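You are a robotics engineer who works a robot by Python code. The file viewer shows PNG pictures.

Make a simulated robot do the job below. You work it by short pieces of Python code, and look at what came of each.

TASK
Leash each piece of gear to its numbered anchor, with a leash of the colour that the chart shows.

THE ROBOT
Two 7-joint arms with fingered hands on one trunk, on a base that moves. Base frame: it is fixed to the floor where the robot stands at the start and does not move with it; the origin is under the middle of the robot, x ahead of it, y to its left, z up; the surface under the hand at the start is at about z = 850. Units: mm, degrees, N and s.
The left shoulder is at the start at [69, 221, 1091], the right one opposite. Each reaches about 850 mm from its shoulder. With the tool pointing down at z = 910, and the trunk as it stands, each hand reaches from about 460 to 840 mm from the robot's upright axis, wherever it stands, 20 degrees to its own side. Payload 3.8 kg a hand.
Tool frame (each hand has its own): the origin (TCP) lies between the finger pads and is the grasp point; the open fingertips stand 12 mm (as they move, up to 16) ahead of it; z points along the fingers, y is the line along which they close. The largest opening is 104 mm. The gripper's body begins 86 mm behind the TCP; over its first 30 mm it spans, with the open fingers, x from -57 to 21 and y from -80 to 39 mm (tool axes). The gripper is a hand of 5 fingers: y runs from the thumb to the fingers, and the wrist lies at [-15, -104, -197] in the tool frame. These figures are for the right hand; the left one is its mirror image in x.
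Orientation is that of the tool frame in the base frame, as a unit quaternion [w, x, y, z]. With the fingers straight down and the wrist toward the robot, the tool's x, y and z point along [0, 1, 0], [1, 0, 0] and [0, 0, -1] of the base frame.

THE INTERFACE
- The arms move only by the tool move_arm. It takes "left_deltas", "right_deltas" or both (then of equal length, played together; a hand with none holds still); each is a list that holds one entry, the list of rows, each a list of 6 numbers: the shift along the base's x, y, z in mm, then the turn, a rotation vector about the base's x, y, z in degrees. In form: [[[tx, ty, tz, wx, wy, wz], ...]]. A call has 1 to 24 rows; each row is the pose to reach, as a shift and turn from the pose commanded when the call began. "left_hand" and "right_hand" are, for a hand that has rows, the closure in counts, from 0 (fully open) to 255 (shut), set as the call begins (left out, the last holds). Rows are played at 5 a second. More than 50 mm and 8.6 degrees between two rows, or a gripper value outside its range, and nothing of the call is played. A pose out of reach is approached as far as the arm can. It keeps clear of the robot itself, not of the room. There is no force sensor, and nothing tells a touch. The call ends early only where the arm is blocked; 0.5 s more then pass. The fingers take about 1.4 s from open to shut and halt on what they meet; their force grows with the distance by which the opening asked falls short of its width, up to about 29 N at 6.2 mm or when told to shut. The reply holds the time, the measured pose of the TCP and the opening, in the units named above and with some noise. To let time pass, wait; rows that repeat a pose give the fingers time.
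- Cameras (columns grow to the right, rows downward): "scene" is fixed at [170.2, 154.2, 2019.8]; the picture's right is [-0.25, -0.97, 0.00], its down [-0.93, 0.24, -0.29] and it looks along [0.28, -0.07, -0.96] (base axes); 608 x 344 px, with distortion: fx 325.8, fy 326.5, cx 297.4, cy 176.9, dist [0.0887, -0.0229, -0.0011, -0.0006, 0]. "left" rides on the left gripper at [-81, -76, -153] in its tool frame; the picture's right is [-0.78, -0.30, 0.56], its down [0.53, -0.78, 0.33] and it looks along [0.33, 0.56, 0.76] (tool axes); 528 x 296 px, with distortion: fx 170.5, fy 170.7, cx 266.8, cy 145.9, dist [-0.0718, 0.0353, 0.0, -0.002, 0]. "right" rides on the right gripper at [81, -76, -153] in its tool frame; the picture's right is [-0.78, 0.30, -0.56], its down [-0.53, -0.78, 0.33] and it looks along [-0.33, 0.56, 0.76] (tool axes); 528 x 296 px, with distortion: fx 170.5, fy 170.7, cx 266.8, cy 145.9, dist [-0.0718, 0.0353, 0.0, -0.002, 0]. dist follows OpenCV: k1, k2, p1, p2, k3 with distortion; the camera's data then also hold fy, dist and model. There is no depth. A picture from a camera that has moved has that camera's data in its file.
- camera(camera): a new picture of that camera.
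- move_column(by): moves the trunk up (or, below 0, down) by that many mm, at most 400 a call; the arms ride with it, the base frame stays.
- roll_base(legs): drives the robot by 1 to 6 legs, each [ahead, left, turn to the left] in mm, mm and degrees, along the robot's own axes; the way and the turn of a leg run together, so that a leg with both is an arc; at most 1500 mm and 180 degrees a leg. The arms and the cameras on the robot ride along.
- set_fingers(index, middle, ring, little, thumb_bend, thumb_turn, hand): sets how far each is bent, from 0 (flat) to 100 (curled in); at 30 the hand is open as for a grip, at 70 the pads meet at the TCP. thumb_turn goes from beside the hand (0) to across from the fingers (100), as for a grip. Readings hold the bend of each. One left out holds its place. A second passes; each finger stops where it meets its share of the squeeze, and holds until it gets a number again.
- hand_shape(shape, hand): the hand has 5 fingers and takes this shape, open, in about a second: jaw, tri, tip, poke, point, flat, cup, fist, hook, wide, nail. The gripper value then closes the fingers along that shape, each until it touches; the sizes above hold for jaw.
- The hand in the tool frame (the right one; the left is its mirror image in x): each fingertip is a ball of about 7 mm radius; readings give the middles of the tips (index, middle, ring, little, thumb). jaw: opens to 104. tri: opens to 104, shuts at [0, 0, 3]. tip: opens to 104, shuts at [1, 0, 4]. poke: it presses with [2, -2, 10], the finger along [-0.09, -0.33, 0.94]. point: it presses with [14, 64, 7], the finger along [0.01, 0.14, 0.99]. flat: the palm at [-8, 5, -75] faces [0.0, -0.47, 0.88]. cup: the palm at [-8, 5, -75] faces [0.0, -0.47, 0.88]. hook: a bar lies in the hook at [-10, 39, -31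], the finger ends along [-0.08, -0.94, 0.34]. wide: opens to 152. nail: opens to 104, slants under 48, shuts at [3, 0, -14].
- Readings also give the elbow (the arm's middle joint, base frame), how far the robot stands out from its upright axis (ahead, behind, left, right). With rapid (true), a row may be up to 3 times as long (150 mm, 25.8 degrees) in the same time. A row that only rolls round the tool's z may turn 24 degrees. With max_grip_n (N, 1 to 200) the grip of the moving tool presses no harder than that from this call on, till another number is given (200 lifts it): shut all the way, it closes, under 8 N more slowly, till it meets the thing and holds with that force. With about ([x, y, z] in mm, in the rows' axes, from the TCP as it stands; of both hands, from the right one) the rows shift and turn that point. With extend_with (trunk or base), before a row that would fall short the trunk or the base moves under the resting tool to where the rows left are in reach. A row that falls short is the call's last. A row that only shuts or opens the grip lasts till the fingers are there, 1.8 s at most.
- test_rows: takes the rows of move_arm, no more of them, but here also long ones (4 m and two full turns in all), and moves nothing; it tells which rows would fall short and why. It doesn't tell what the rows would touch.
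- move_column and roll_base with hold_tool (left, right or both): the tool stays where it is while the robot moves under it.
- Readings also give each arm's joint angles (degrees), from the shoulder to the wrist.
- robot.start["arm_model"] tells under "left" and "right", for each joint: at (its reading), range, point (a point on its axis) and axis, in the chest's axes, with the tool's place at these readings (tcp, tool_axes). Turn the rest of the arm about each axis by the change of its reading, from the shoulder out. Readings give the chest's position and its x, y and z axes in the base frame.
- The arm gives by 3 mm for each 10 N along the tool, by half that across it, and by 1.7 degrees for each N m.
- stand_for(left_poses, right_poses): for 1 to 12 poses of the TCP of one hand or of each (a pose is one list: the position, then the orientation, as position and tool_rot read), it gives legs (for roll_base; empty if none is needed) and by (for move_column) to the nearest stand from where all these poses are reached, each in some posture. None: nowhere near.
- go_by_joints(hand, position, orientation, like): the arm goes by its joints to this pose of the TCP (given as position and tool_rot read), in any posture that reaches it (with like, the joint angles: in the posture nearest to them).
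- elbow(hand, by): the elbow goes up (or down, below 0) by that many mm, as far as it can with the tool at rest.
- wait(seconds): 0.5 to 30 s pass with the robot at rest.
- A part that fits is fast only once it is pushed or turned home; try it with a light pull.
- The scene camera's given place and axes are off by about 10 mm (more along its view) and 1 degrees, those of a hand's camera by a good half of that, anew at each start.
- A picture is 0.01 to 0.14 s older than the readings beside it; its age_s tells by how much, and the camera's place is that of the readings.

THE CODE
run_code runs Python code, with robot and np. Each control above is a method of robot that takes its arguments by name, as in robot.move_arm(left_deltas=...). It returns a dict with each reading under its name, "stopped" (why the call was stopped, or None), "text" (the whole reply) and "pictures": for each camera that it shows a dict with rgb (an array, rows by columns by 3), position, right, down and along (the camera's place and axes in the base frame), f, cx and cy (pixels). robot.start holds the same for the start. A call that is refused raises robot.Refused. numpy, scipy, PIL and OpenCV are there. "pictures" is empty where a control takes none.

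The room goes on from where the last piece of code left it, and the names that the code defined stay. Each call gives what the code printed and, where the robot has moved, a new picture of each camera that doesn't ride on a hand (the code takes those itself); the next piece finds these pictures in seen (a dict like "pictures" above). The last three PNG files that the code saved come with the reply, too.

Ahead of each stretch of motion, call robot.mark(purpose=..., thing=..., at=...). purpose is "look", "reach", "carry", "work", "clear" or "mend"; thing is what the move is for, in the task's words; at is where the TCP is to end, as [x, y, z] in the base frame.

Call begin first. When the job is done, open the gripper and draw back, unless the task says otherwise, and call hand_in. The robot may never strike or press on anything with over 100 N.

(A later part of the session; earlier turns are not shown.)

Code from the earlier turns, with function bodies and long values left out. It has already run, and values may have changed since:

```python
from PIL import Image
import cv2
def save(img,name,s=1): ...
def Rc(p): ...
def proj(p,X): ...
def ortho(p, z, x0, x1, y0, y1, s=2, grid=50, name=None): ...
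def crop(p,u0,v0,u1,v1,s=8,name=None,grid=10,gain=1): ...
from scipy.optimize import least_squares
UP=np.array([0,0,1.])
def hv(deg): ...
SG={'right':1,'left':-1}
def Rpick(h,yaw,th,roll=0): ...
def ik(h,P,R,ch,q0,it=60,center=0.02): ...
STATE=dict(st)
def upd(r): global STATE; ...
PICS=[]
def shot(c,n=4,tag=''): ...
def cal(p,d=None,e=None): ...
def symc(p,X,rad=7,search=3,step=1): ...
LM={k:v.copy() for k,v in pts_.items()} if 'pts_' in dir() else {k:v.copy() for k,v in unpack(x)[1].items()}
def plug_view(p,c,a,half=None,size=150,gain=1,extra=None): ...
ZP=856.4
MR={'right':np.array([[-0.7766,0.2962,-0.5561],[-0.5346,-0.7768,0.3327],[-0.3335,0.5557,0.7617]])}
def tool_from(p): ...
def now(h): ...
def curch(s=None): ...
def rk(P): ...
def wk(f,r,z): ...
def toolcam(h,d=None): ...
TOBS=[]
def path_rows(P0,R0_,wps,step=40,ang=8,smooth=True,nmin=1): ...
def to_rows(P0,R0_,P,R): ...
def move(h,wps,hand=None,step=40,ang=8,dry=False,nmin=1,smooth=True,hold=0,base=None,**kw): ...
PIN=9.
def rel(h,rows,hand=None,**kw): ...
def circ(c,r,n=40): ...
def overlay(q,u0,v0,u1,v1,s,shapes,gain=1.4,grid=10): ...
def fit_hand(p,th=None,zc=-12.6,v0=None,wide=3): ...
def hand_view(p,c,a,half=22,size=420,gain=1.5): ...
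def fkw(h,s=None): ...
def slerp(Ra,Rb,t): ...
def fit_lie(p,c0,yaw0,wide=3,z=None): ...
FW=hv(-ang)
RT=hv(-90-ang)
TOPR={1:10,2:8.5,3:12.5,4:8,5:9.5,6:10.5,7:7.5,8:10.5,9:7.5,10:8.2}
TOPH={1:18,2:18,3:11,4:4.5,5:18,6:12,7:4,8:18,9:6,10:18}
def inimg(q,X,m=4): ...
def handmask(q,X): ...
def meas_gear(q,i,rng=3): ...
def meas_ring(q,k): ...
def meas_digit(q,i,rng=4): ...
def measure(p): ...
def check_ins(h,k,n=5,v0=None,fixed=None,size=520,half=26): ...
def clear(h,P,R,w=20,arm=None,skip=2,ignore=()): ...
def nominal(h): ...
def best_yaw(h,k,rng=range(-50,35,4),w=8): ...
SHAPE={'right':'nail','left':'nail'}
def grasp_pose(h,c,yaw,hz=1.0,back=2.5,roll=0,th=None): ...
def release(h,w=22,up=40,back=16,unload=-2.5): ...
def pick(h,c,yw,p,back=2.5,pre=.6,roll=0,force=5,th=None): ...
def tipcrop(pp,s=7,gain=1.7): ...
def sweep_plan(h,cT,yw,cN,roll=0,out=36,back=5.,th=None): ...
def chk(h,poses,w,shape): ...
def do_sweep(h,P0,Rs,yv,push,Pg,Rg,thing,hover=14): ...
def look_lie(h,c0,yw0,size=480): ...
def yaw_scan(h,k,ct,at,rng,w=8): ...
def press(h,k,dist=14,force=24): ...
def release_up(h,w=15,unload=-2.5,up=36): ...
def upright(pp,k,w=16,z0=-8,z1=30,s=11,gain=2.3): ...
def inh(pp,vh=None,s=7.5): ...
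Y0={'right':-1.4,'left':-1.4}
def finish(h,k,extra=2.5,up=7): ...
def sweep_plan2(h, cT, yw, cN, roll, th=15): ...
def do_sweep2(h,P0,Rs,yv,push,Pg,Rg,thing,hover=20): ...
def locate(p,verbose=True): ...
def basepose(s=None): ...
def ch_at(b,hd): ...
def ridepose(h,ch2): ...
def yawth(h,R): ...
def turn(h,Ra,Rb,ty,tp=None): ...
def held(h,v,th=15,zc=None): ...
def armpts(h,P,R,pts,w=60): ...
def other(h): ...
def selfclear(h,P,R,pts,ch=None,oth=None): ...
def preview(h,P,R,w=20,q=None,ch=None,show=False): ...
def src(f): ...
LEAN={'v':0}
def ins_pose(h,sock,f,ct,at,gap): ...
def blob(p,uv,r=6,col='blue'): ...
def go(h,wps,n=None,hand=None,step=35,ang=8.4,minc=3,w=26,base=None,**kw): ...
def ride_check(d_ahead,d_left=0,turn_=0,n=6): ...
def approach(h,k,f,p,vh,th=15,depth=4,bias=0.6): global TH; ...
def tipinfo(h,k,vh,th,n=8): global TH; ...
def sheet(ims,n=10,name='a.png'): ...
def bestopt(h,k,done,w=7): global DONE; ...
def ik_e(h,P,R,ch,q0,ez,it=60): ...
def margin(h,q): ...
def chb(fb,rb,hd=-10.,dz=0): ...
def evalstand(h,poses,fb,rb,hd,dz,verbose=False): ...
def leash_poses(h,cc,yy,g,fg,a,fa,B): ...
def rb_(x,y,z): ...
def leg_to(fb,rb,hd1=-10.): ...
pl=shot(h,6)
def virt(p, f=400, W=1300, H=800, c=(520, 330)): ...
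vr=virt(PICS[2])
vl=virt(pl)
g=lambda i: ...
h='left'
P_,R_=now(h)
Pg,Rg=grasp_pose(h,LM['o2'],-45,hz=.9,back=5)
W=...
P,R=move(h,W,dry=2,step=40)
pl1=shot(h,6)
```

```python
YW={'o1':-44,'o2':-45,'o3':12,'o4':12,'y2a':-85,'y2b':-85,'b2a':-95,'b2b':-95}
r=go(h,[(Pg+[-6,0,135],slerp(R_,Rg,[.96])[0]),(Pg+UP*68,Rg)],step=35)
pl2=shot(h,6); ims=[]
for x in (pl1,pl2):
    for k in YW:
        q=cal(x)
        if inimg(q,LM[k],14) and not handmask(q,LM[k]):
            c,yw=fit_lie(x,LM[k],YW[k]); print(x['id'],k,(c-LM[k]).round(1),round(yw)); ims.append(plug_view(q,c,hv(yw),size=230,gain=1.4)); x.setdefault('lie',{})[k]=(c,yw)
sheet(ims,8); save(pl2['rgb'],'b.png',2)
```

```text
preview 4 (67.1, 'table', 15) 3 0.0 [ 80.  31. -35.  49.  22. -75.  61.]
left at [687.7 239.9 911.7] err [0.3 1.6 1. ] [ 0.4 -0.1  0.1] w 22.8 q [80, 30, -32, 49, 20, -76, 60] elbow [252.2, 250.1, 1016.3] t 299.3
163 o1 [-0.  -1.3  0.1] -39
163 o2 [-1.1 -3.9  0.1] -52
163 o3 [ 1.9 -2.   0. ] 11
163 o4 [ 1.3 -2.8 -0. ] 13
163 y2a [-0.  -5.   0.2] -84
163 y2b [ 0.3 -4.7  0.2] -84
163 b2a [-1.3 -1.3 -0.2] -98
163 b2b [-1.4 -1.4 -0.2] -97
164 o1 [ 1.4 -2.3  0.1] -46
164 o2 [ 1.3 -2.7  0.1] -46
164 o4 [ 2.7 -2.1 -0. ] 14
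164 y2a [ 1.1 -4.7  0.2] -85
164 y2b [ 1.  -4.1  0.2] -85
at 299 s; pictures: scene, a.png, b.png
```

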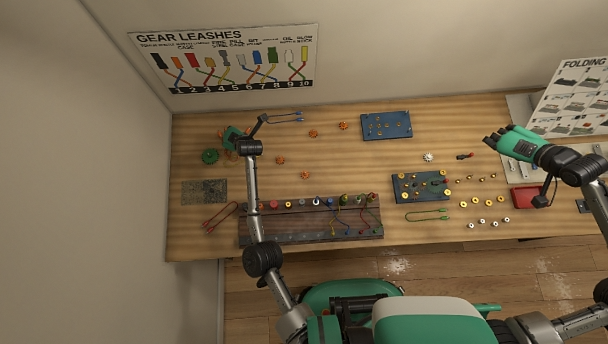

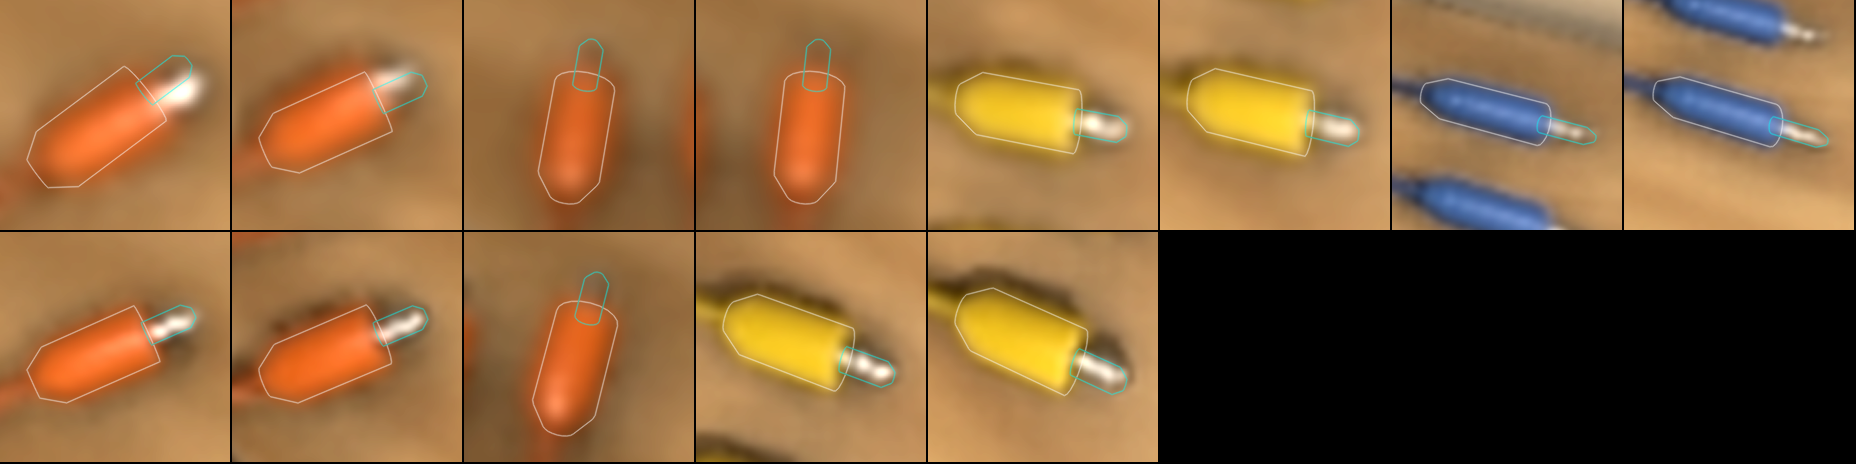

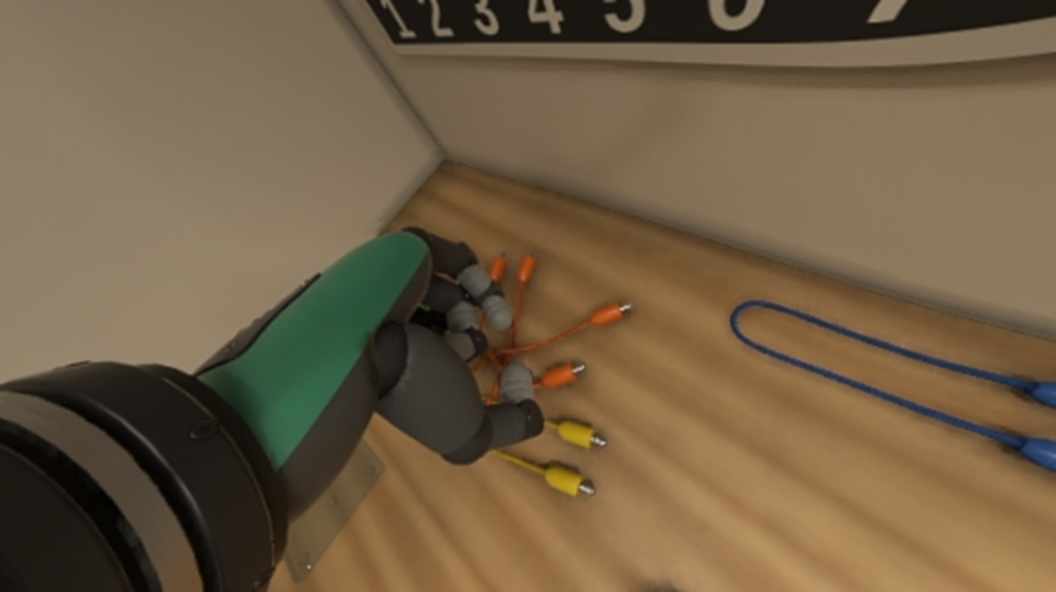

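```python
c,yw=pl2['lie']['o1']; yw=-45
Pg,Rg=grasp_pose(h,c,yw,hz=.9,back=5)
robot.mark(purpose='reach',thing='orange leash plug',at=Pg.round(0).tolist())
rc=ride_check(52,0,0,2); print(rc)
r=upd(robot.roll_base(legs=[[52,0,0]])); print(r['robot x, y, heading'],rk(basepose()[0]))
r=go(h,[(Pg+UP*35,Rg),(Pg+UP*16,Rg)],step=14)
p,c,yw,im=look_lie(h,c,yw); pl3=p
sheet([im,cv2.resize(p['rgb'],None,fx=2,fy=2,interpolation=cv2.INTER_CUBIC)])
```

```text
[[(219.2, 'gearbox', 0), (68.1, 'table', 15)], [(221.7, 'wall', 39), (63.5, 'wall', 7)]]
[-69.9, -52.7, -9.8] (np.float64(-441.0347402597231), np.float64(420.9060384389305))
preview 4 (15.1, 'table', 15) 3 0.0 [ 76.  29. -33.  48.  20. -71.  63.]
left at [740.9 222.7 859.6] err [-0.7  0.7  0.9] [ 0.3 -0.1 -0. ] w 22.8 q [75, 29, -32, 48, 18, -71, 62] elbow [295.7, 239.2, 997.9] t 302.2
lie [744.1 218.2 856.6] -49.5 was [744.  219.  856.6] -45
at 302 s; pictures: scene, a.png
```

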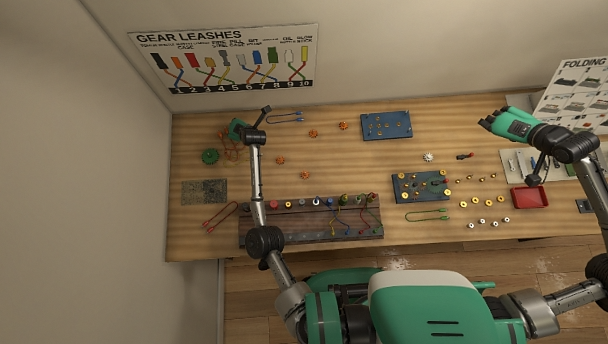

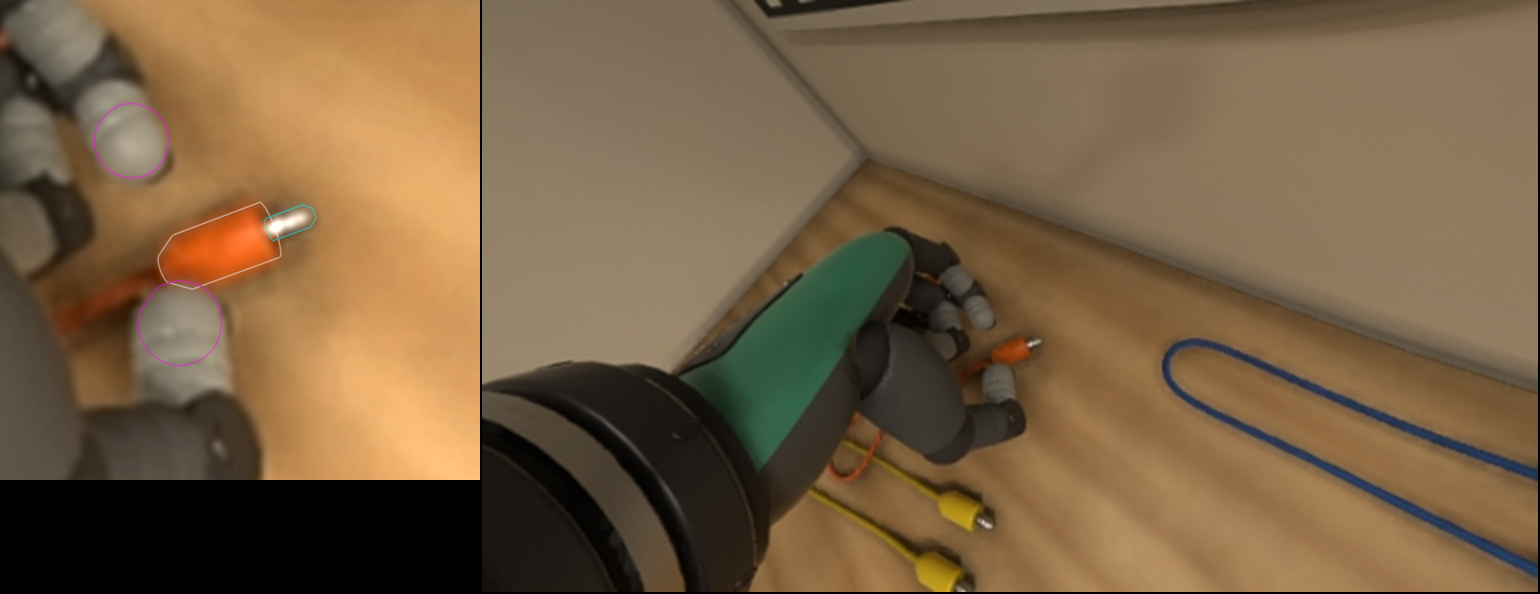

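```python
p0,pA=pick(h,c,-47.5,p,back=5.3)
print(STATE['left_grip_width'])
robot.mark(purpose='carry',thing='orange leash plug',at=[float(c[0]),float(c[1]),890.])
r=rel(h,[[0,0,6],[0,0,14],[0,0,22],[-1,1,32],[-3,3,45]],max_grip_n=7)
TH=15
p=shot(h,5); c_,a_,vh=fit_hand(p,th=15,v0=[-8.5,-1.5,0]); print(vh)
sheet([plug_view(toolcam(h)|{'rgb':x['rgb']},c_,a_,half=26,size=400,gain=1.3) for x in (p0,pA,p)]+[hand_view(p,c_,a_,size=400,gain=1.3)],4)
```

```text
left at [740.2 220.9 842.8] err [-1.4 -0.6  0.1] [-0.2  0.1 -0. ] w 22.8 q [74, 29, -31, 47, 20, -68, 60] t 303.2
["left joints allow a turn about the tool's z of: [70.0, -20.0]"]
left at [741.7 221.7 843.3] moved [1.4 0.8 0.5] [0. 0. 0.] w 7.7 tips [-2.9, 10.3, -13.1] [-1.6, -12.5, -14.4] t 304.2
7.7
left at [737.7 222.9 887.6] moved [-4.   1.3 44.3] [-0.   0.1 -0. ] w 7.4 tips [-3.8, 8.4, -13.8] [-3.7, -12.5, -15.3] t 305.7
[-6.876 -2.399 -2.642]
at 306 s; pictures: scene, a.png
```

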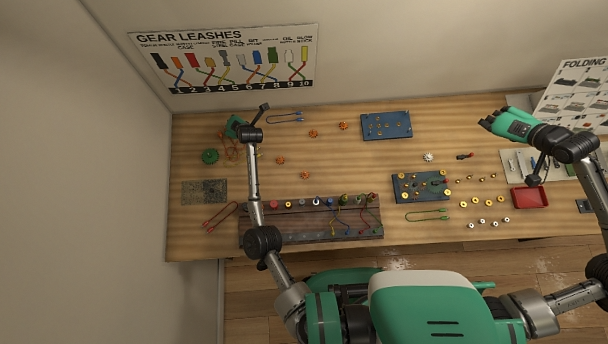

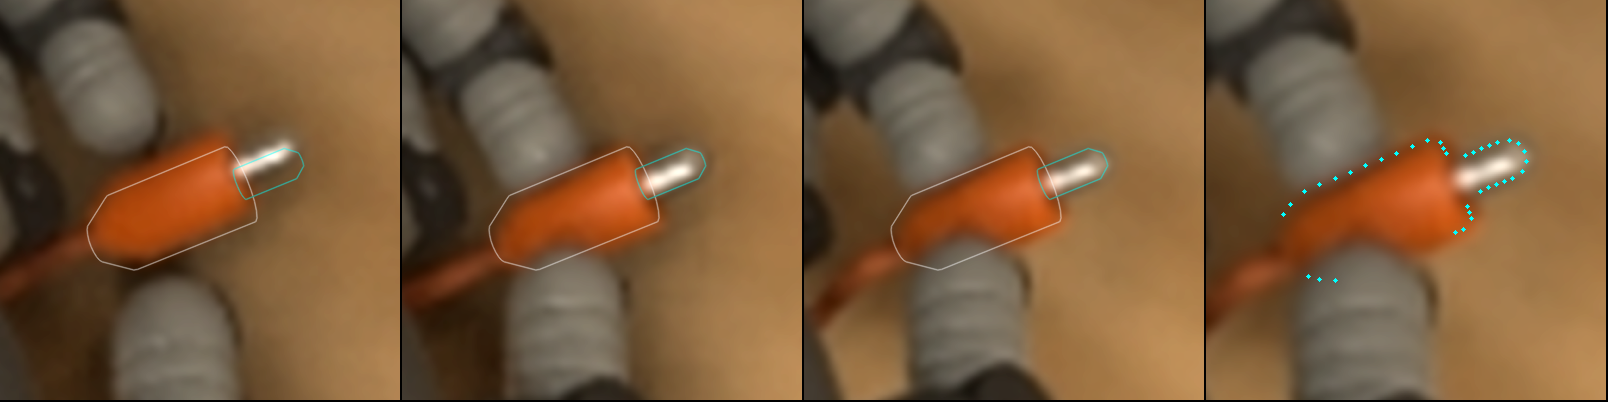

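```python
Y0['left']=-2.2; vh=np.array([-7.2,-2.4,-2.]); ct,at=held(h,vh); print(ct,at)
LEAN['v']=0
for x in yaw_scan(h,'G7',ct,at,range(-28,-7,2),w=7): print(x)
def sim(h,q,ch,P0,R0_,wps,step=30,ang=8.4,w=8,every=3):
    P,R=path_rows(P0,R0_,wps,step,ang); oth=ridepose(other(h),ch)
    for i in range(len(P)):
        q,e,pts=ik(h,P[i],R[i],ch,q,it=16,center=.004)
        if i%every==0 or i==len(P)-1 or e>1: print(i,P[i].round(),q.round(),round(e,1),'el',np.round(rk(pts[3])),int(pts[3][2]),clear(h,P[i],R[i],w,pts)[:2],round(selfclear(h,P[i],R[i],pts,oth=oth)))
    return q,P[-1],R[-1]
P_,R_=now(h); F=-18
W1=[(np.array([722,238,960.]),Rpick(h,-52,13)),(np.array([695,250,1060.]),Rpick(h,-62,10)),(np.array([685,240,1150.]),Rpick(h,-75,6)),(np.array([672,215,1172.]),Rpick(h,-85,3)),(wk(235,230,1172),Rpick(h,-100,0)),(wk(228,372,1165),Rpick(h,-115,-3))]
q,Pa,Ra=sim(h,np.array(STATE['left_joint angles']),curch(),P_,R_,W1)
ch2=chb(-441-75,421,-9.8); Pa=Pa-hv(-9.8)*75
Ph,Rh=ins_pose(h,LM['G7'],F,ct,at,PIN+36); print(Ph,yawth(h,Rh))
W2=[(Pa-UP*55,turn(h,Ra,Rh,.1,.02)),(wk(125,355,1090),turn(h,Ra,Rh,.35,.15)),(wk(75,325,1045),turn(h,Ra,Rh,.7,.5)),(Ph+UP*22+FW*14+RT*6,turn(h,Ra,Rh,1,.92)),(Ph,Rh),(Ph-UP*45,Rh)]
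q,Pb,Rb=sim(h,q,ch2,Pa,Ra,W2,step=18)
Pg,Rg=grasp_pose(h,wk(125,360,ZP),-38,hz=.9,back=5)
W3=[(Pb+UP*75,turn(h,Rb,Rg,.04,.2)),(wk(60,320,1020),turn(h,Rb,Rg,.3,.7)),(Pg+UP*100,turn(h,Rb,Rg,.85,.95)),(Pg+UP*50,Rg),(Pg,Rg)]
q,Pb,Rb=sim(h,q,ch2,Pb,Rb,W3)
```

```text
[ -7.443  -2.641 -13.023] [-0.965 -0.035  0.259]
(-28, [(-7.0, 'rail'), (-0.7, 'plugG6')])
(-26, [(-6.4, 'rail'), (0.0, 'plugG6')])
(-24, [(-5.0, 'rail'), (0.9, 'plugG6')])
(-22, [(-3.1, 'rail'), (1.8, 'plugG6')])
(-20, [(-0.9, 'rail'), (2.2, 'plugG8')])
(-18, [(1.1, 'plugG8'), (1.5, 'rail')])
(-16, [(0.0, 'plugG8'), (3.9, 'rail')])
(-14, [(-0.9, 'plugG8'), (4.9, 'plugG6')])
(-12, [(-1.8, 'plugG8'), (4.6, 'G8')])
(-10, [(-2.5, 'plugG8'), (3.8, 'G8')])
(-8, [(-3.1, 'plugG8'), (2.9, 'G8')])
0 [731. 229. 916.] [ 78.  32. -30.  53.  22. -77.  55.] 0.0 el [-132.   54.] 1012 [(66.3, 'rail', 100), (71.1, 'wall', 7)] 322
3 [ 711.  243. 1002.] [ 86.  36. -31.  57.  28. -85.  45.] 0.0 el [-134.   37.] 1048 [(89.5, 'wall', 7), (101.8, 'rail', 100)] 322
6 [ 692.  247. 1089.] [ 98.  36. -34.  52.  35. -91.  31.] 0.0 el [-130.   37.] 1101 [(103.1, 'wall', 7), (142.2, 'G1', 100)] 322
9 [ 676.  219. 1164.] [113.  31. -39.  39.  40. -93.  13.] 0.0 el [-125.   63.] 1163 [(108.5, 'wall', 7), (195.8, 'G3', 100)] 322
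12 [ 655.  136. 1172.] [111.  29. -43.  50.  47. -97.  17.] 0.0 el [-118.   73.] 1156 [(113.0, 'wall', 7), (185.2, 'G3', 100)] 322
15 [ 636.   48. 1172.] [112.  25. -51.  55.  54. -97.  22.] 0.0 el [-110.   95.] 1161 [(116.0, 'wall', 7), (185.7, 'G3', 100)] 322
18 [ 616.  -40. 1169.] [115.  18. -58.  55.  60. -94.  24.] 0.0 el [-102.  129.] 1174 [(120.0, 'wall', 39), (196.6, 'G3', 100)] 316
21 [ 595. -127. 1165.] [118.   9. -63.  49.  65. -90.  21.] 0.0 el [-99. 178.] 1188 [(118.8, 'wall', 39), (203.9, 'G5', 100)] 245
[399.589  -9.657 984.894] (np.float64(-198.0), np.float64(-75.00872611621767))
0 [ 521. -114. 1147.] [116.  11. -65.  54.  67. -88.  20.] 0.0 el [-171.  166.] 1177 [(192.6, 'wall', 39), (224.2, 'plugG8', 15)] 239
3 [ 513. -106. 1103.] [111.  19. -67.  67.  71. -83.  13.] 0.0 el [-171.  126.] 1150 [(181.3, 'plugG8', 15), (196.3, 'plugG9', 15)] 241
6 [ 485.  -81. 1078.] [107.  32. -68.  87.  73. -76.  -3.] 0.0 el [-191.   65.] 1127 [(142.1, 'plugG8', 15), (161.5, 'G8', 15)] 261
9 [ 456.  -56. 1048.] [101.  46. -69. 108.  70. -65. -19.] 0.0 el [-230.    5.] 1098 [(105.1, 'plugG8', 15), (124.6, 'G8', 15)] 286
12 [ 430.  -33. 1023.] [ 89.  64. -68. 125.  64. -41. -35.] 0.0 el [-302.  -53.] 1069 [(64.3, 'plugG8', 3), (87.7, 'G8', 3)] 321
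15 [405. -13. 992.] [ 75.  78. -69. 133.  53. -14. -47.] 0.0 el [-368.  -81.] 1062 [(27.0, 'plugG8', 5), (46.3, 'plugG6', 15)] 322
18 [400. -10. 940.] [ 56.  77. -59. 132.  27.  -9. -32.] 0.0 el [-378.  -80.] 1036 [(1.1, 'plugG8', 27), (1.5, 'rail', 62)] 322
0 [400. -10. 970.] [ 76.  77. -71. 134.  50. -19. -41.] 0.0 el [-366.  -81.] 1061 [(15.6, 'plugG8', 5), (26.4, 'plugG6', 15)] 322
3 [ 408.  -17. 1016.] [ 90.  66. -66. 128.  69. -47. -30.] 0.0 el [-311.  -59.] 1074 [(56.4, 'plugG8', 3), (76.7, 'plugG6', 15)] 322
6 [ 424.  -32. 1018.] [ 95.  53. -66. 116.  72. -64. -10.] 0.0 el [-256.  -21.] 1080 [(70.4, 'plugG8', 2), (89.8, 'plugG6', 15)] 315
9 [ 441.  -47. 1017.] [ 99.  43. -67. 101.  76. -75.   7.] 0.0 el [-219.   17.] 1093 [(72.9, 'plugG8', 15), (92.8, 'G8', 15)] 301
12 [456. -60. 996.] [100.  40. -72. 102.  63. -77.  37.] 0.0 el [-210.   30.] 1092 [(55.0, 'plugG8', 15), (72.2, 'G8', 15)] 274
15 [471. -74. 975.] [100.  35. -77.  99.  53. -83.  65.] 0.0 el [-194.   55.] 1091 [(55.7, 'plugG8', 15), (63.8, 'G8', 15)] 226
18 [486. -87. 953.] [101.  27. -81.  91.  50. -91.  89.] 0.0 el [-177.   90.] 1091 [(72.2, 'plugG8', 18), (74.2, 'plugG9', 17)] 199
21 [493. -94. 916.] [100.  20. -86.  83.  49. -98. 115.] 0.0 el [-165.  126.] 1085 [(50.3, 'plugG8', 44), (64.2, 'plugG9', 45)] 205
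24 [493. -94. 843.] [ 95.  16. -91.  78.  45. -97. 129.] 0.0 el [-164.  145.] 1055 [(-0.9, 'table', 15), (8.7, 'plugG9', 45)] 225
at 306 s; pictures: none, as the robot has not moved
```

```python
robot.mark(purpose='carry',thing='orange leash',at=wk(160,372,1150).round(0).tolist())
W1=[(np.array([722,238,960.]),Rpick(h,-52,13)),(np.array([695,252,1060.]),Rpick(h,-62,10)),(np.array([685,243,1150.]),Rpick(h,-75,6)),(np.array([678,228,1175.]),Rpick(h,-82,4))]
r=go(h,W1,step=22,w=8)
p=shot(h,2); ps=shot('scene',3); print(fit_hand(p,v0=vh)[2])
save(p['rgb'],'b.png',2); crop(ps,190,100,310,200,7,name='c.png',gain=1.2);
```

```text
preview 14 (63.7, 'rail', 100) 0 0.0 [117.  29. -42.  33.  42. -92.  11.]
left at [ 678.8  227.1 1175.4] err [ 0.8 -0.9  0.4] [-0.1 -0.3  0.2] w 7.4 q [116, 27, -31, 32, 32, -93, 8] elbow [303.7, 223.8, 1178.5] t 309.2
[-6.882 -2.597 -2.264]
at 310 s; pictures: scene, b.png, c.png
```

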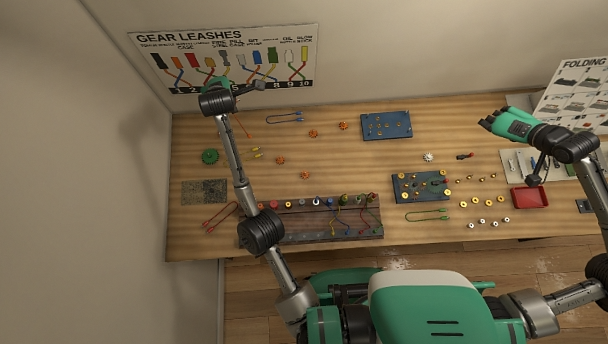

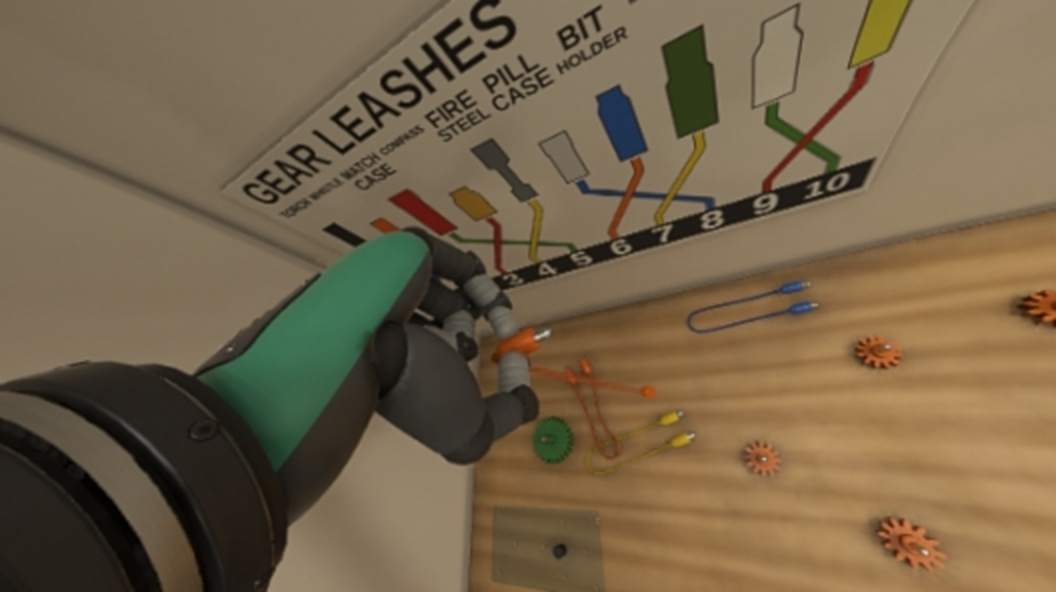

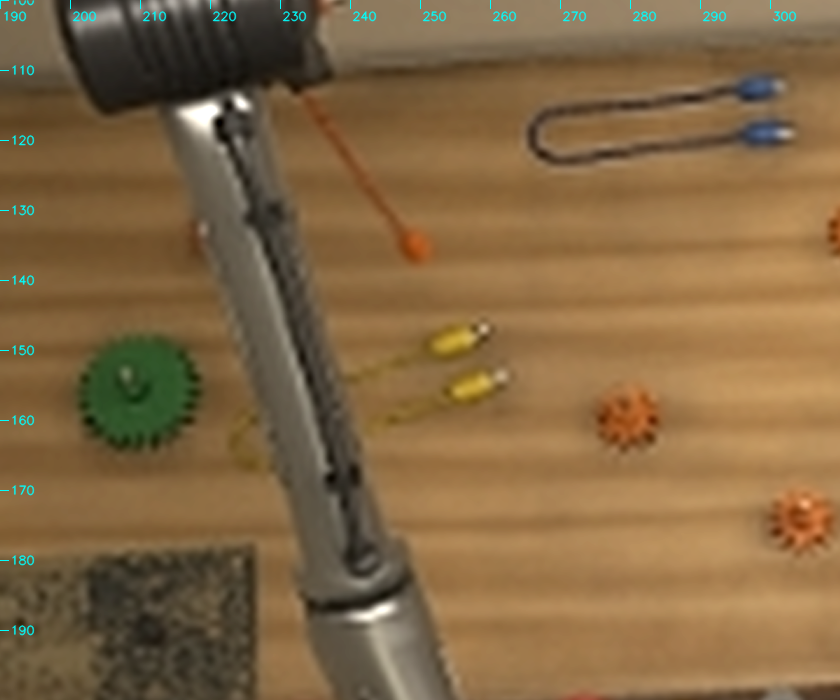

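```python
W=[(wk(238,120,1174),Rpick(h,-92,2)),(wk(238,250,1172),Rpick(h,-104,0)),(wk(240,345,1168),Rpick(h,-114,-2)),(wk(240,368,1166),Rpick(h,-117,-3))]
r=go(h,W,step=22,w=8)
rc=ride_check(-72,0,0,2); print(rc)
r=upd(robot.roll_base(legs=[[-72,0,0]])); print(r['robot x, y, heading'],rk(basepose()[0]))
p=shot(h,1); save(p['rgb'],'b.png',2); print(fit_hand(p,v0=vh)[2], rk(now(h)[0]))
```

```text
preview 17 (105.8, 'wall', 39) 16 0.0 [120.   6. -63.  42.  66. -88.  15.]
left at [ 607.8 -122.5 1165.9] err [ 0.1  2.6 -0.1] [0.1 0.4 0. ] w 6.9 q [112, 0, -39, 42, 43, -95, 10] elbow [313.4, 90.9, 1168.1] t 316.0
[[(217.3, 'gearbox', 0), (143.4, 'wall', 39)], [(217.3, 'gearbox', 0), (179.4, 'wall', 39)]]
[-143.5, -39.6, -9.9] (np.float64(-513.9197305724659), np.float64(422.08425196431654))
[-8.016 -2.893 -5.244] (np.float64(168.6699700550874), np.float64(365.56577531867015))
at 320 s; pictures: scene, b.png
```

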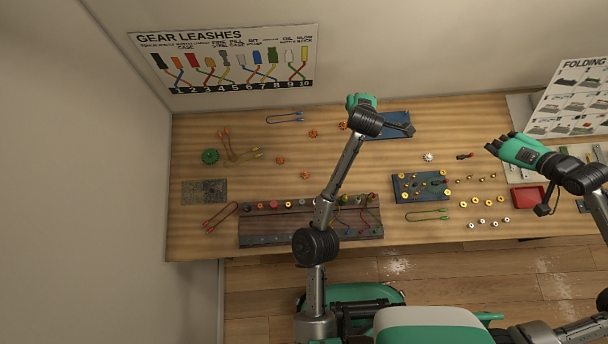

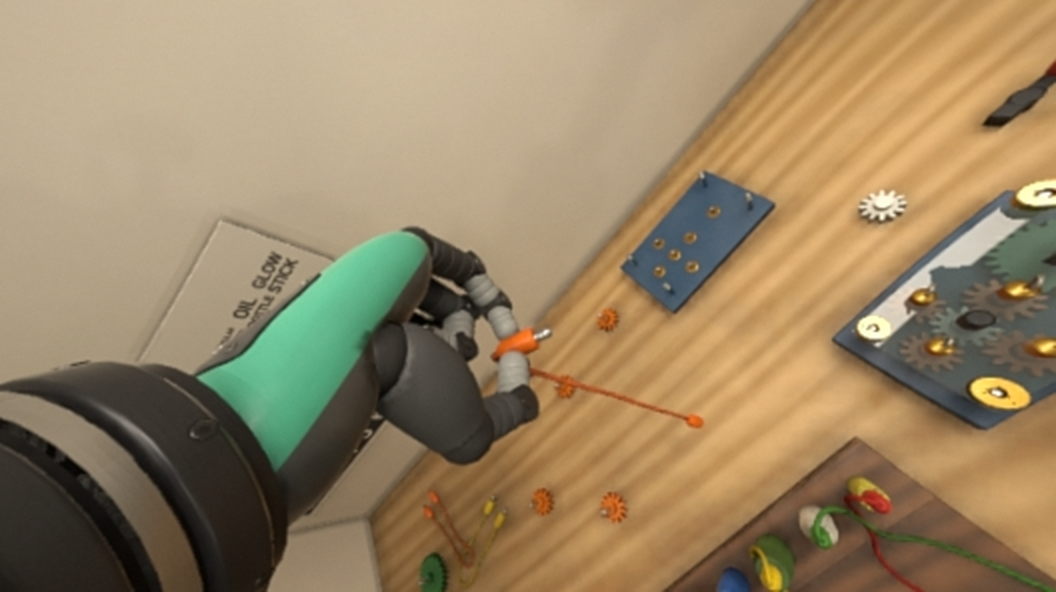

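```python
p=shot(h,5); v_=fit_hand(p,v0=vh)[2]; print(v_)
save(p['rgb'],'b.png',2)
vh=.5*(vh+v_); ct,at=held(h,vh); LEAN['v']=1.5; F=-19
Ph,Rh=ins_pose(h,LM['G7'],F,ct,at,PIN+36); Pa,Ra=now(h); print(Ph,yawth(h,Rh))
W2=[(Pa-UP*58,turn(h,Ra,Rh,.1,.02)),(wk(135,345,1088),turn(h,Ra,Rh,.35,.15)),(wk(80,318,1045),turn(h,Ra,Rh,.7,.5)),(Ph+UP*22+FW*14+RT*0,turn(h,Ra,Rh,1,.92)),(Ph,Rh)]
q,Pb,Rb=sim(h,np.array(STATE['left_joint angles']),curch(),Pa,Ra,W2+[(Ph-UP*45,Rh)],step=18)
```

```text
[-8.024 -3.013 -4.738]
[399.823 -10.051 984.898] (np.float64(-198.9117112910243), np.float64(-73.52435681054544))
0 [ 538. -110. 1147.] [109.   3. -41.  47.  46. -94.  10.] 0.0 el [-160.  200.] 1150 [(175.8, 'wall', 39), (196.2, 'plugA7', 100)] 249
3 [ 529. -102. 1102.] [102.  12. -48.  62.  55. -91.   5.] 0.0 el [-158.  157.] 1113 [(169.3, 'rail', 100), (169.5, 'G5', 100)] 249
6 [ 497.  -75. 1078.] [ 97.  27. -52.  84.  64. -85.  -9.] 0.0 el [-177.   86.] 1084 [(144.5, 'rail', 100), (148.7, 'plugG8', 15)] 273
9 [ 464.  -50. 1049.] [ 89.  43. -54. 107.  66. -72. -24.] 0.0 el [-220.   18.] 1056 [(110.8, 'plugG8', 14), (129.1, 'G8', 15)] 294
12 [ 433.  -28. 1023.] [ 74.  61. -50. 124.  67. -47. -43.] 0.0 el [-299.  -46.] 1033 [(67.0, 'plugG8', 3), (89.1, 'plugG6', 15)] 322
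15 [405. -11. 992.] [ 59.  77. -51. 132.  68. -17. -62.] 0.0 el [-372.  -79.] 1044 [(29.3, 'plugG8', 5), (45.5, 'plugG6', 15)] 322
18 [400. -10. 940.] [ 47.  76. -50. 131.  50.  -9. -54.] 0.0 el [-381.  -78.] 1026 [(1.3, 'plugG8', 27), (2.7, 'plugG6', 17)] 322
at 321 s; pictures: b.png
```

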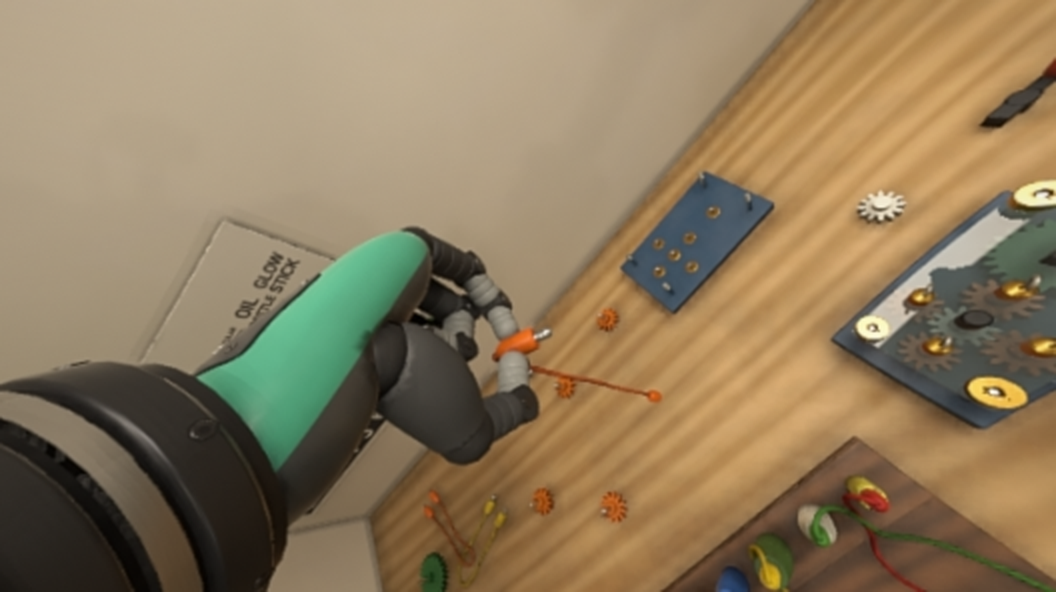

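```python
robot.mark(purpose='carry',thing='orange leash plug to the bit holder',at=Ph.round(0).tolist())
r=go(h,W2,step=16,ang=7,w=8)
p,c_,a_,v_,im=check_ins(h,'G7',v0=vh,size=500,half=40)
ps=shot('scene',4)
sheet([im,cv2.resize(p['rgb'],None,fx=1.7,fy=1.7,interpolation=cv2.INTER_CUBIC),ortho(cal(ps),ZP,330,650,-200,100,s=1.56)],3,'d.png')
```

```text
preview 20 (24.9, 'plugG8', 3) 19 0.0 [ 60.  78. -54. 133.  60. -13. -56.]
left at [399.9 -11.3 984.5] err [ 0.1 -1.3 -0.4] [-0.1 -0.3  0. ] w 6.9 q [27, 64, -18, 134, 69, -28, -76] elbow [66.9, 407.8, 964.5] t 325.7
locate ['G6', 'A6', 'G10'] rms 0.27 shift [-1.5 -1.3  1.1] prior [-0.7  0.7  1.2]
G7 fit [-8.2 -3.1 -2. ] tip-sock: depth 0.7 left -3.0 up 36.4 lean depth -0.7 left -1.8
at 328 s; pictures: scene, d.png
```

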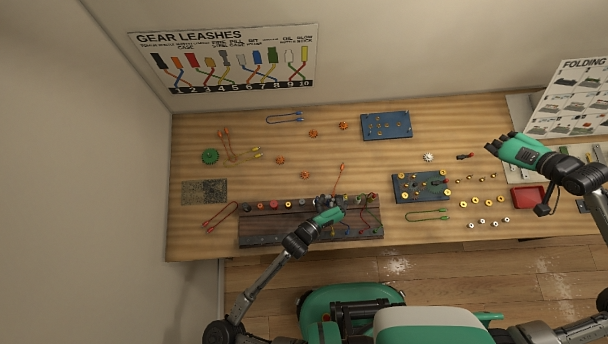

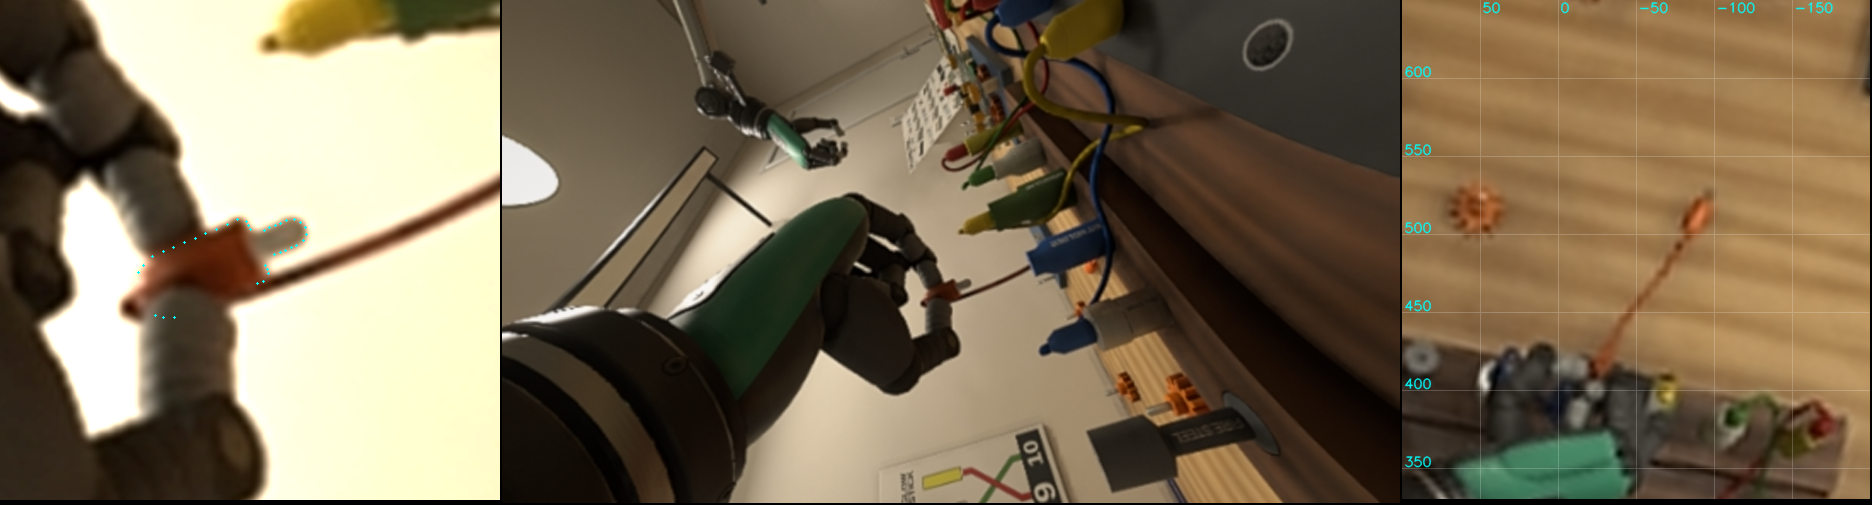

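```python
pG7=p
q=cal(p); sh=[]
for i in range(4,11):
    g=LM['G%d'%i]; sh+=[(circ(g,TOPR[i]),(0,255,0)),(np.array([g,g-UP*15]),(255,255,0))]
for i in range(5,8): sh+=[(circ(LM['A%d'%i],3.1),(255,255,0))]
im=overlay(q,255,5,470,296,5,sh,gain=1.5); Image.fromarray(im).save('b.png')
print(measure(p),TOPH); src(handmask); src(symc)
```

```text
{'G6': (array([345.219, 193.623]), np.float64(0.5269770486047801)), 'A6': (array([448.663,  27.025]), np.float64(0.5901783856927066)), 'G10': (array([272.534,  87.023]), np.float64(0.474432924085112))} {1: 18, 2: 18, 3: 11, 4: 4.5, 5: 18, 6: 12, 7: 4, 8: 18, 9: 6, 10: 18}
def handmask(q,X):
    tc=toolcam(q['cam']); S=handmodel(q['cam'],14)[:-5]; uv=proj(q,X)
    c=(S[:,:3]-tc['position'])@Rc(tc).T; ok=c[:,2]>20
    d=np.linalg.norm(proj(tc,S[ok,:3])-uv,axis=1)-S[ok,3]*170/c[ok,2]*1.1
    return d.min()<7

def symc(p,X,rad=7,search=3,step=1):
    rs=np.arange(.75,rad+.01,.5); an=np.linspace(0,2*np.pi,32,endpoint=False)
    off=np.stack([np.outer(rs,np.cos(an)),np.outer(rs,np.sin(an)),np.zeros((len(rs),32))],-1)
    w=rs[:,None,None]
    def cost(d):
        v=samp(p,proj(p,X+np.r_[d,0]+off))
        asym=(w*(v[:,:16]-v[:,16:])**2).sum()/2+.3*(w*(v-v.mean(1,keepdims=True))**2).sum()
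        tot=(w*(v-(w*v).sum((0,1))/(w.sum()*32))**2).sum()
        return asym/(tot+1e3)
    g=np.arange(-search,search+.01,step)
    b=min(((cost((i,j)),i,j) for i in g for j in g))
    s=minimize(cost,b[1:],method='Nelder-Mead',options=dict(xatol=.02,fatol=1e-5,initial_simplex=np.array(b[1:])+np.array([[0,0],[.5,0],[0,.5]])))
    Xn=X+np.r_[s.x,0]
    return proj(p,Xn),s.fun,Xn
at 328 s; pictures: b.png
```

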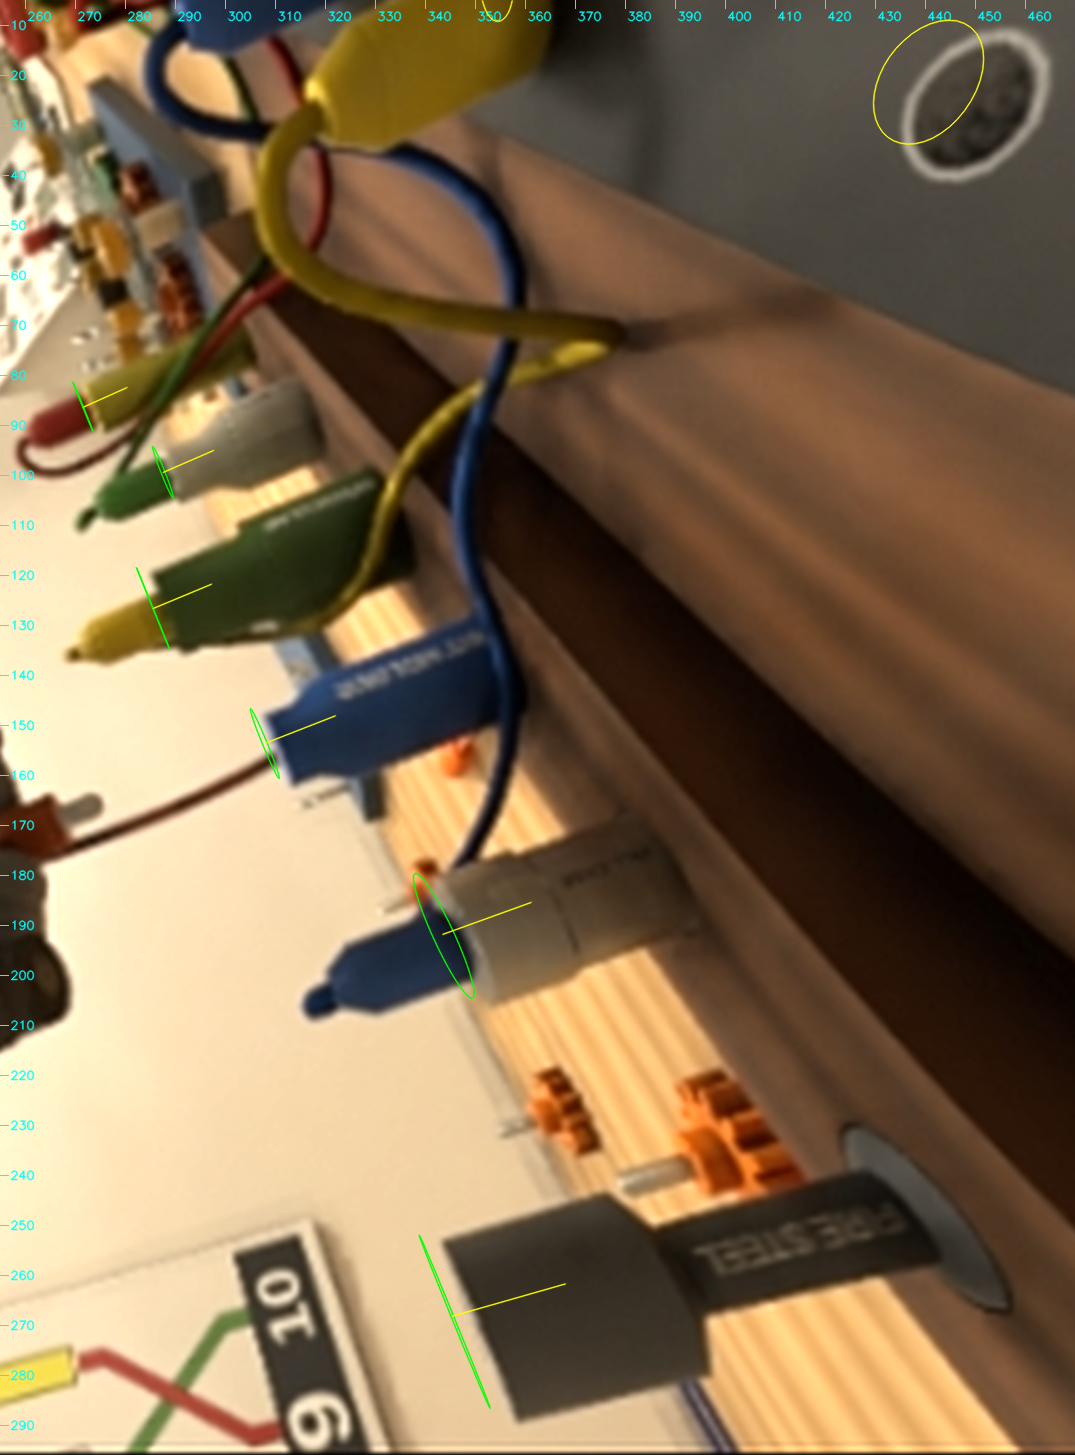

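```python
def measure(p,e=None,rng=3):
    q=cal(p,None,e); o={}
    for i in range(1,11):
        for k,uv,s in (('G%d'%i,meas_gear(q,i,rng),.45),('N%d'%i,meas_digit(q,i),.25),('A%d'%i,meas_ring(q,'A%d'%i),.3)):
            if uv is not None: o[k]=(uv,np.hypot(s,.25*170/np.linalg.norm(LM[k]-q['position'])))
    return o
def locate(p,verbose=True,sp=1.1,sr=.13):
    h=p['cam']; P0,R0_=tool_from(p); s_=p['state']
    pri=np.mean([P0,np.array(s_[h+'_position']),fkw(h,s_)[0]],0)-P0; e=np.r_[pri,0,0,0]; rms=0
    for it in range(3):
        o=measure(p,e,4.5 if it==0 else 3)
        for rnd in range(4):
            if not o: break
            ks=list(o); X=np.array([LM[k] for k in o]); UV=np.array([o[k][0] for k in o]); SI=np.array([o[k][1] for k in o])[:,None]
            def f(e):
                r=((proj(cal(p,None,e),X)-UV)/SI).ravel(); r=np.sign(r)*np.sqrt(8*np.log1p(r*r/4))
                return np.r_[r,(e[:3]-pri)/sp,e[3:]/sr]
            e=least_squares(f,e).x; rr=proj(cal(p,None,e),X)-UV; rms=np.sqrt((rr**2).mean()); z=np.linalg.norm(rr/SI,axis=1)
            if z.max()<2.6 or rnd==3: break
            del o[ks[int(z.argmax())]]
    q=cal(p,None,e); tc=toolcam(h); R=Rc(q).T@Rc(tc); P=q['position']-R@tc['position']
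    if verbose: print('locate',list(o),'rms %.2f'%rms,'shift',(P-P0).round(1),'prior',pri.round(1),'cam shift',e.round(2))
    p['loc']=(P,R,q); p['meas']=o
    return P,R,q
P_,R_,q=locate(p,sp=3,sr=.4)
print({k:(proj(q,LM[k])-v[0]).round(1) for k,v in p['meas'].items()})
im=overlay(q,255,5,470,296,5,sh,gain=1.5); Image.fromarray(im).save('b.png')
```

```text
locate ['A6', 'G7', 'G8', 'G9', 'G10'] rms 0.48 shift [-3.2 -1.1  2.8] prior [-0.7  0.7  1.2] cam shift [-2.77 -0.16  4.21 -0.41 -0.37 -0.35]
{'A6': array([-0.1, -0.1]), 'G7': array([-0.3,  0.3]), 'G8': array([0.2, 0.1]), 'G9': array([1.1, 0.2]), 'G10': array([-0.2, -0.9])}
at 328 s; pictures: b.png
```

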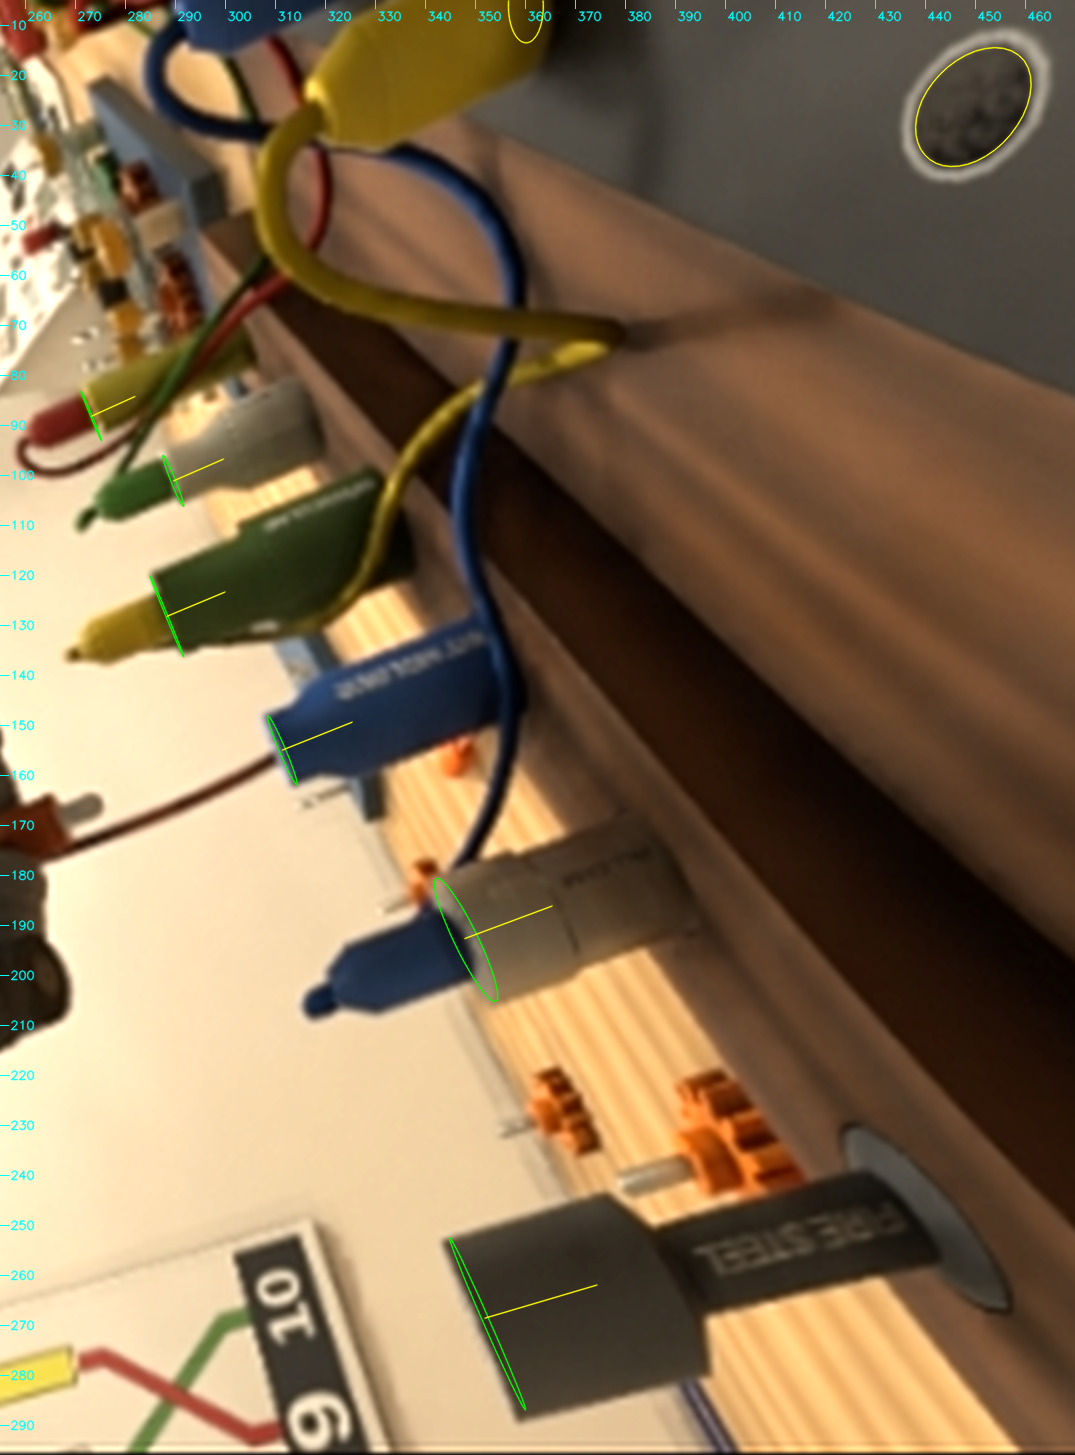

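```python
def vcrop(p,u,v,half=30,s=7):
    h=p['cam']; tc=toolcam(h); n=int(2*half*s); uu,vv=np.meshgrid(u-half+np.arange(n)/s,v-half+np.arange(n)/s)
    D=np.stack([(uu-520)/400,(vv-330)/400,np.ones_like(uu)],-1)@MR['right']*[SG[h],1,1]
    uv=proj(tc,tc['position']+D*100).astype(np.float32); im=cv2.remap(p['rgb'],uv[...,0],uv[...,1],cv2.INTER_CUBIC).astype(float)
    lo,hi=np.percentile(im,1),np.percentile(im,99); im=(255*np.clip((im-lo)/(hi-lo),0,1)**.6).astype(np.uint8)
    for t in range(-half,half,10):
        cv2.line(im,(int((t+half)*s),0),(int((t+half)*s),8),(0,255,255),1); cv2.line(im,(0,int((t+half)*s)),(8,int((t+half)*s)),(0,255,255),1)
    cv2.drawMarker(im,(int(half*s),int(half*s)),(255,0,0),cv2.MARKER_CROSS,10,1); return im
FR=[(120,100),(47,352),(491,377),(281,175),(480,196),(62,322)]; FL=[(138,103),(73,335),(501,297),(302,187),(465,196),(93,308)]
pLj=PICS[162]; print(pLj['cam'],PICS[1]['cam'])
sheet([vcrop(PICS[2],u+420,v+200,22,7) for u,v in FR]+[vcrop(pLj,u+420,v+200,22,7) for u,v in FL]+[vcrop(PICS[1],u+420,v+200,22,7) for u,v in FL],6)
```

```text
left left
at 328 s; pictures: a.png
```

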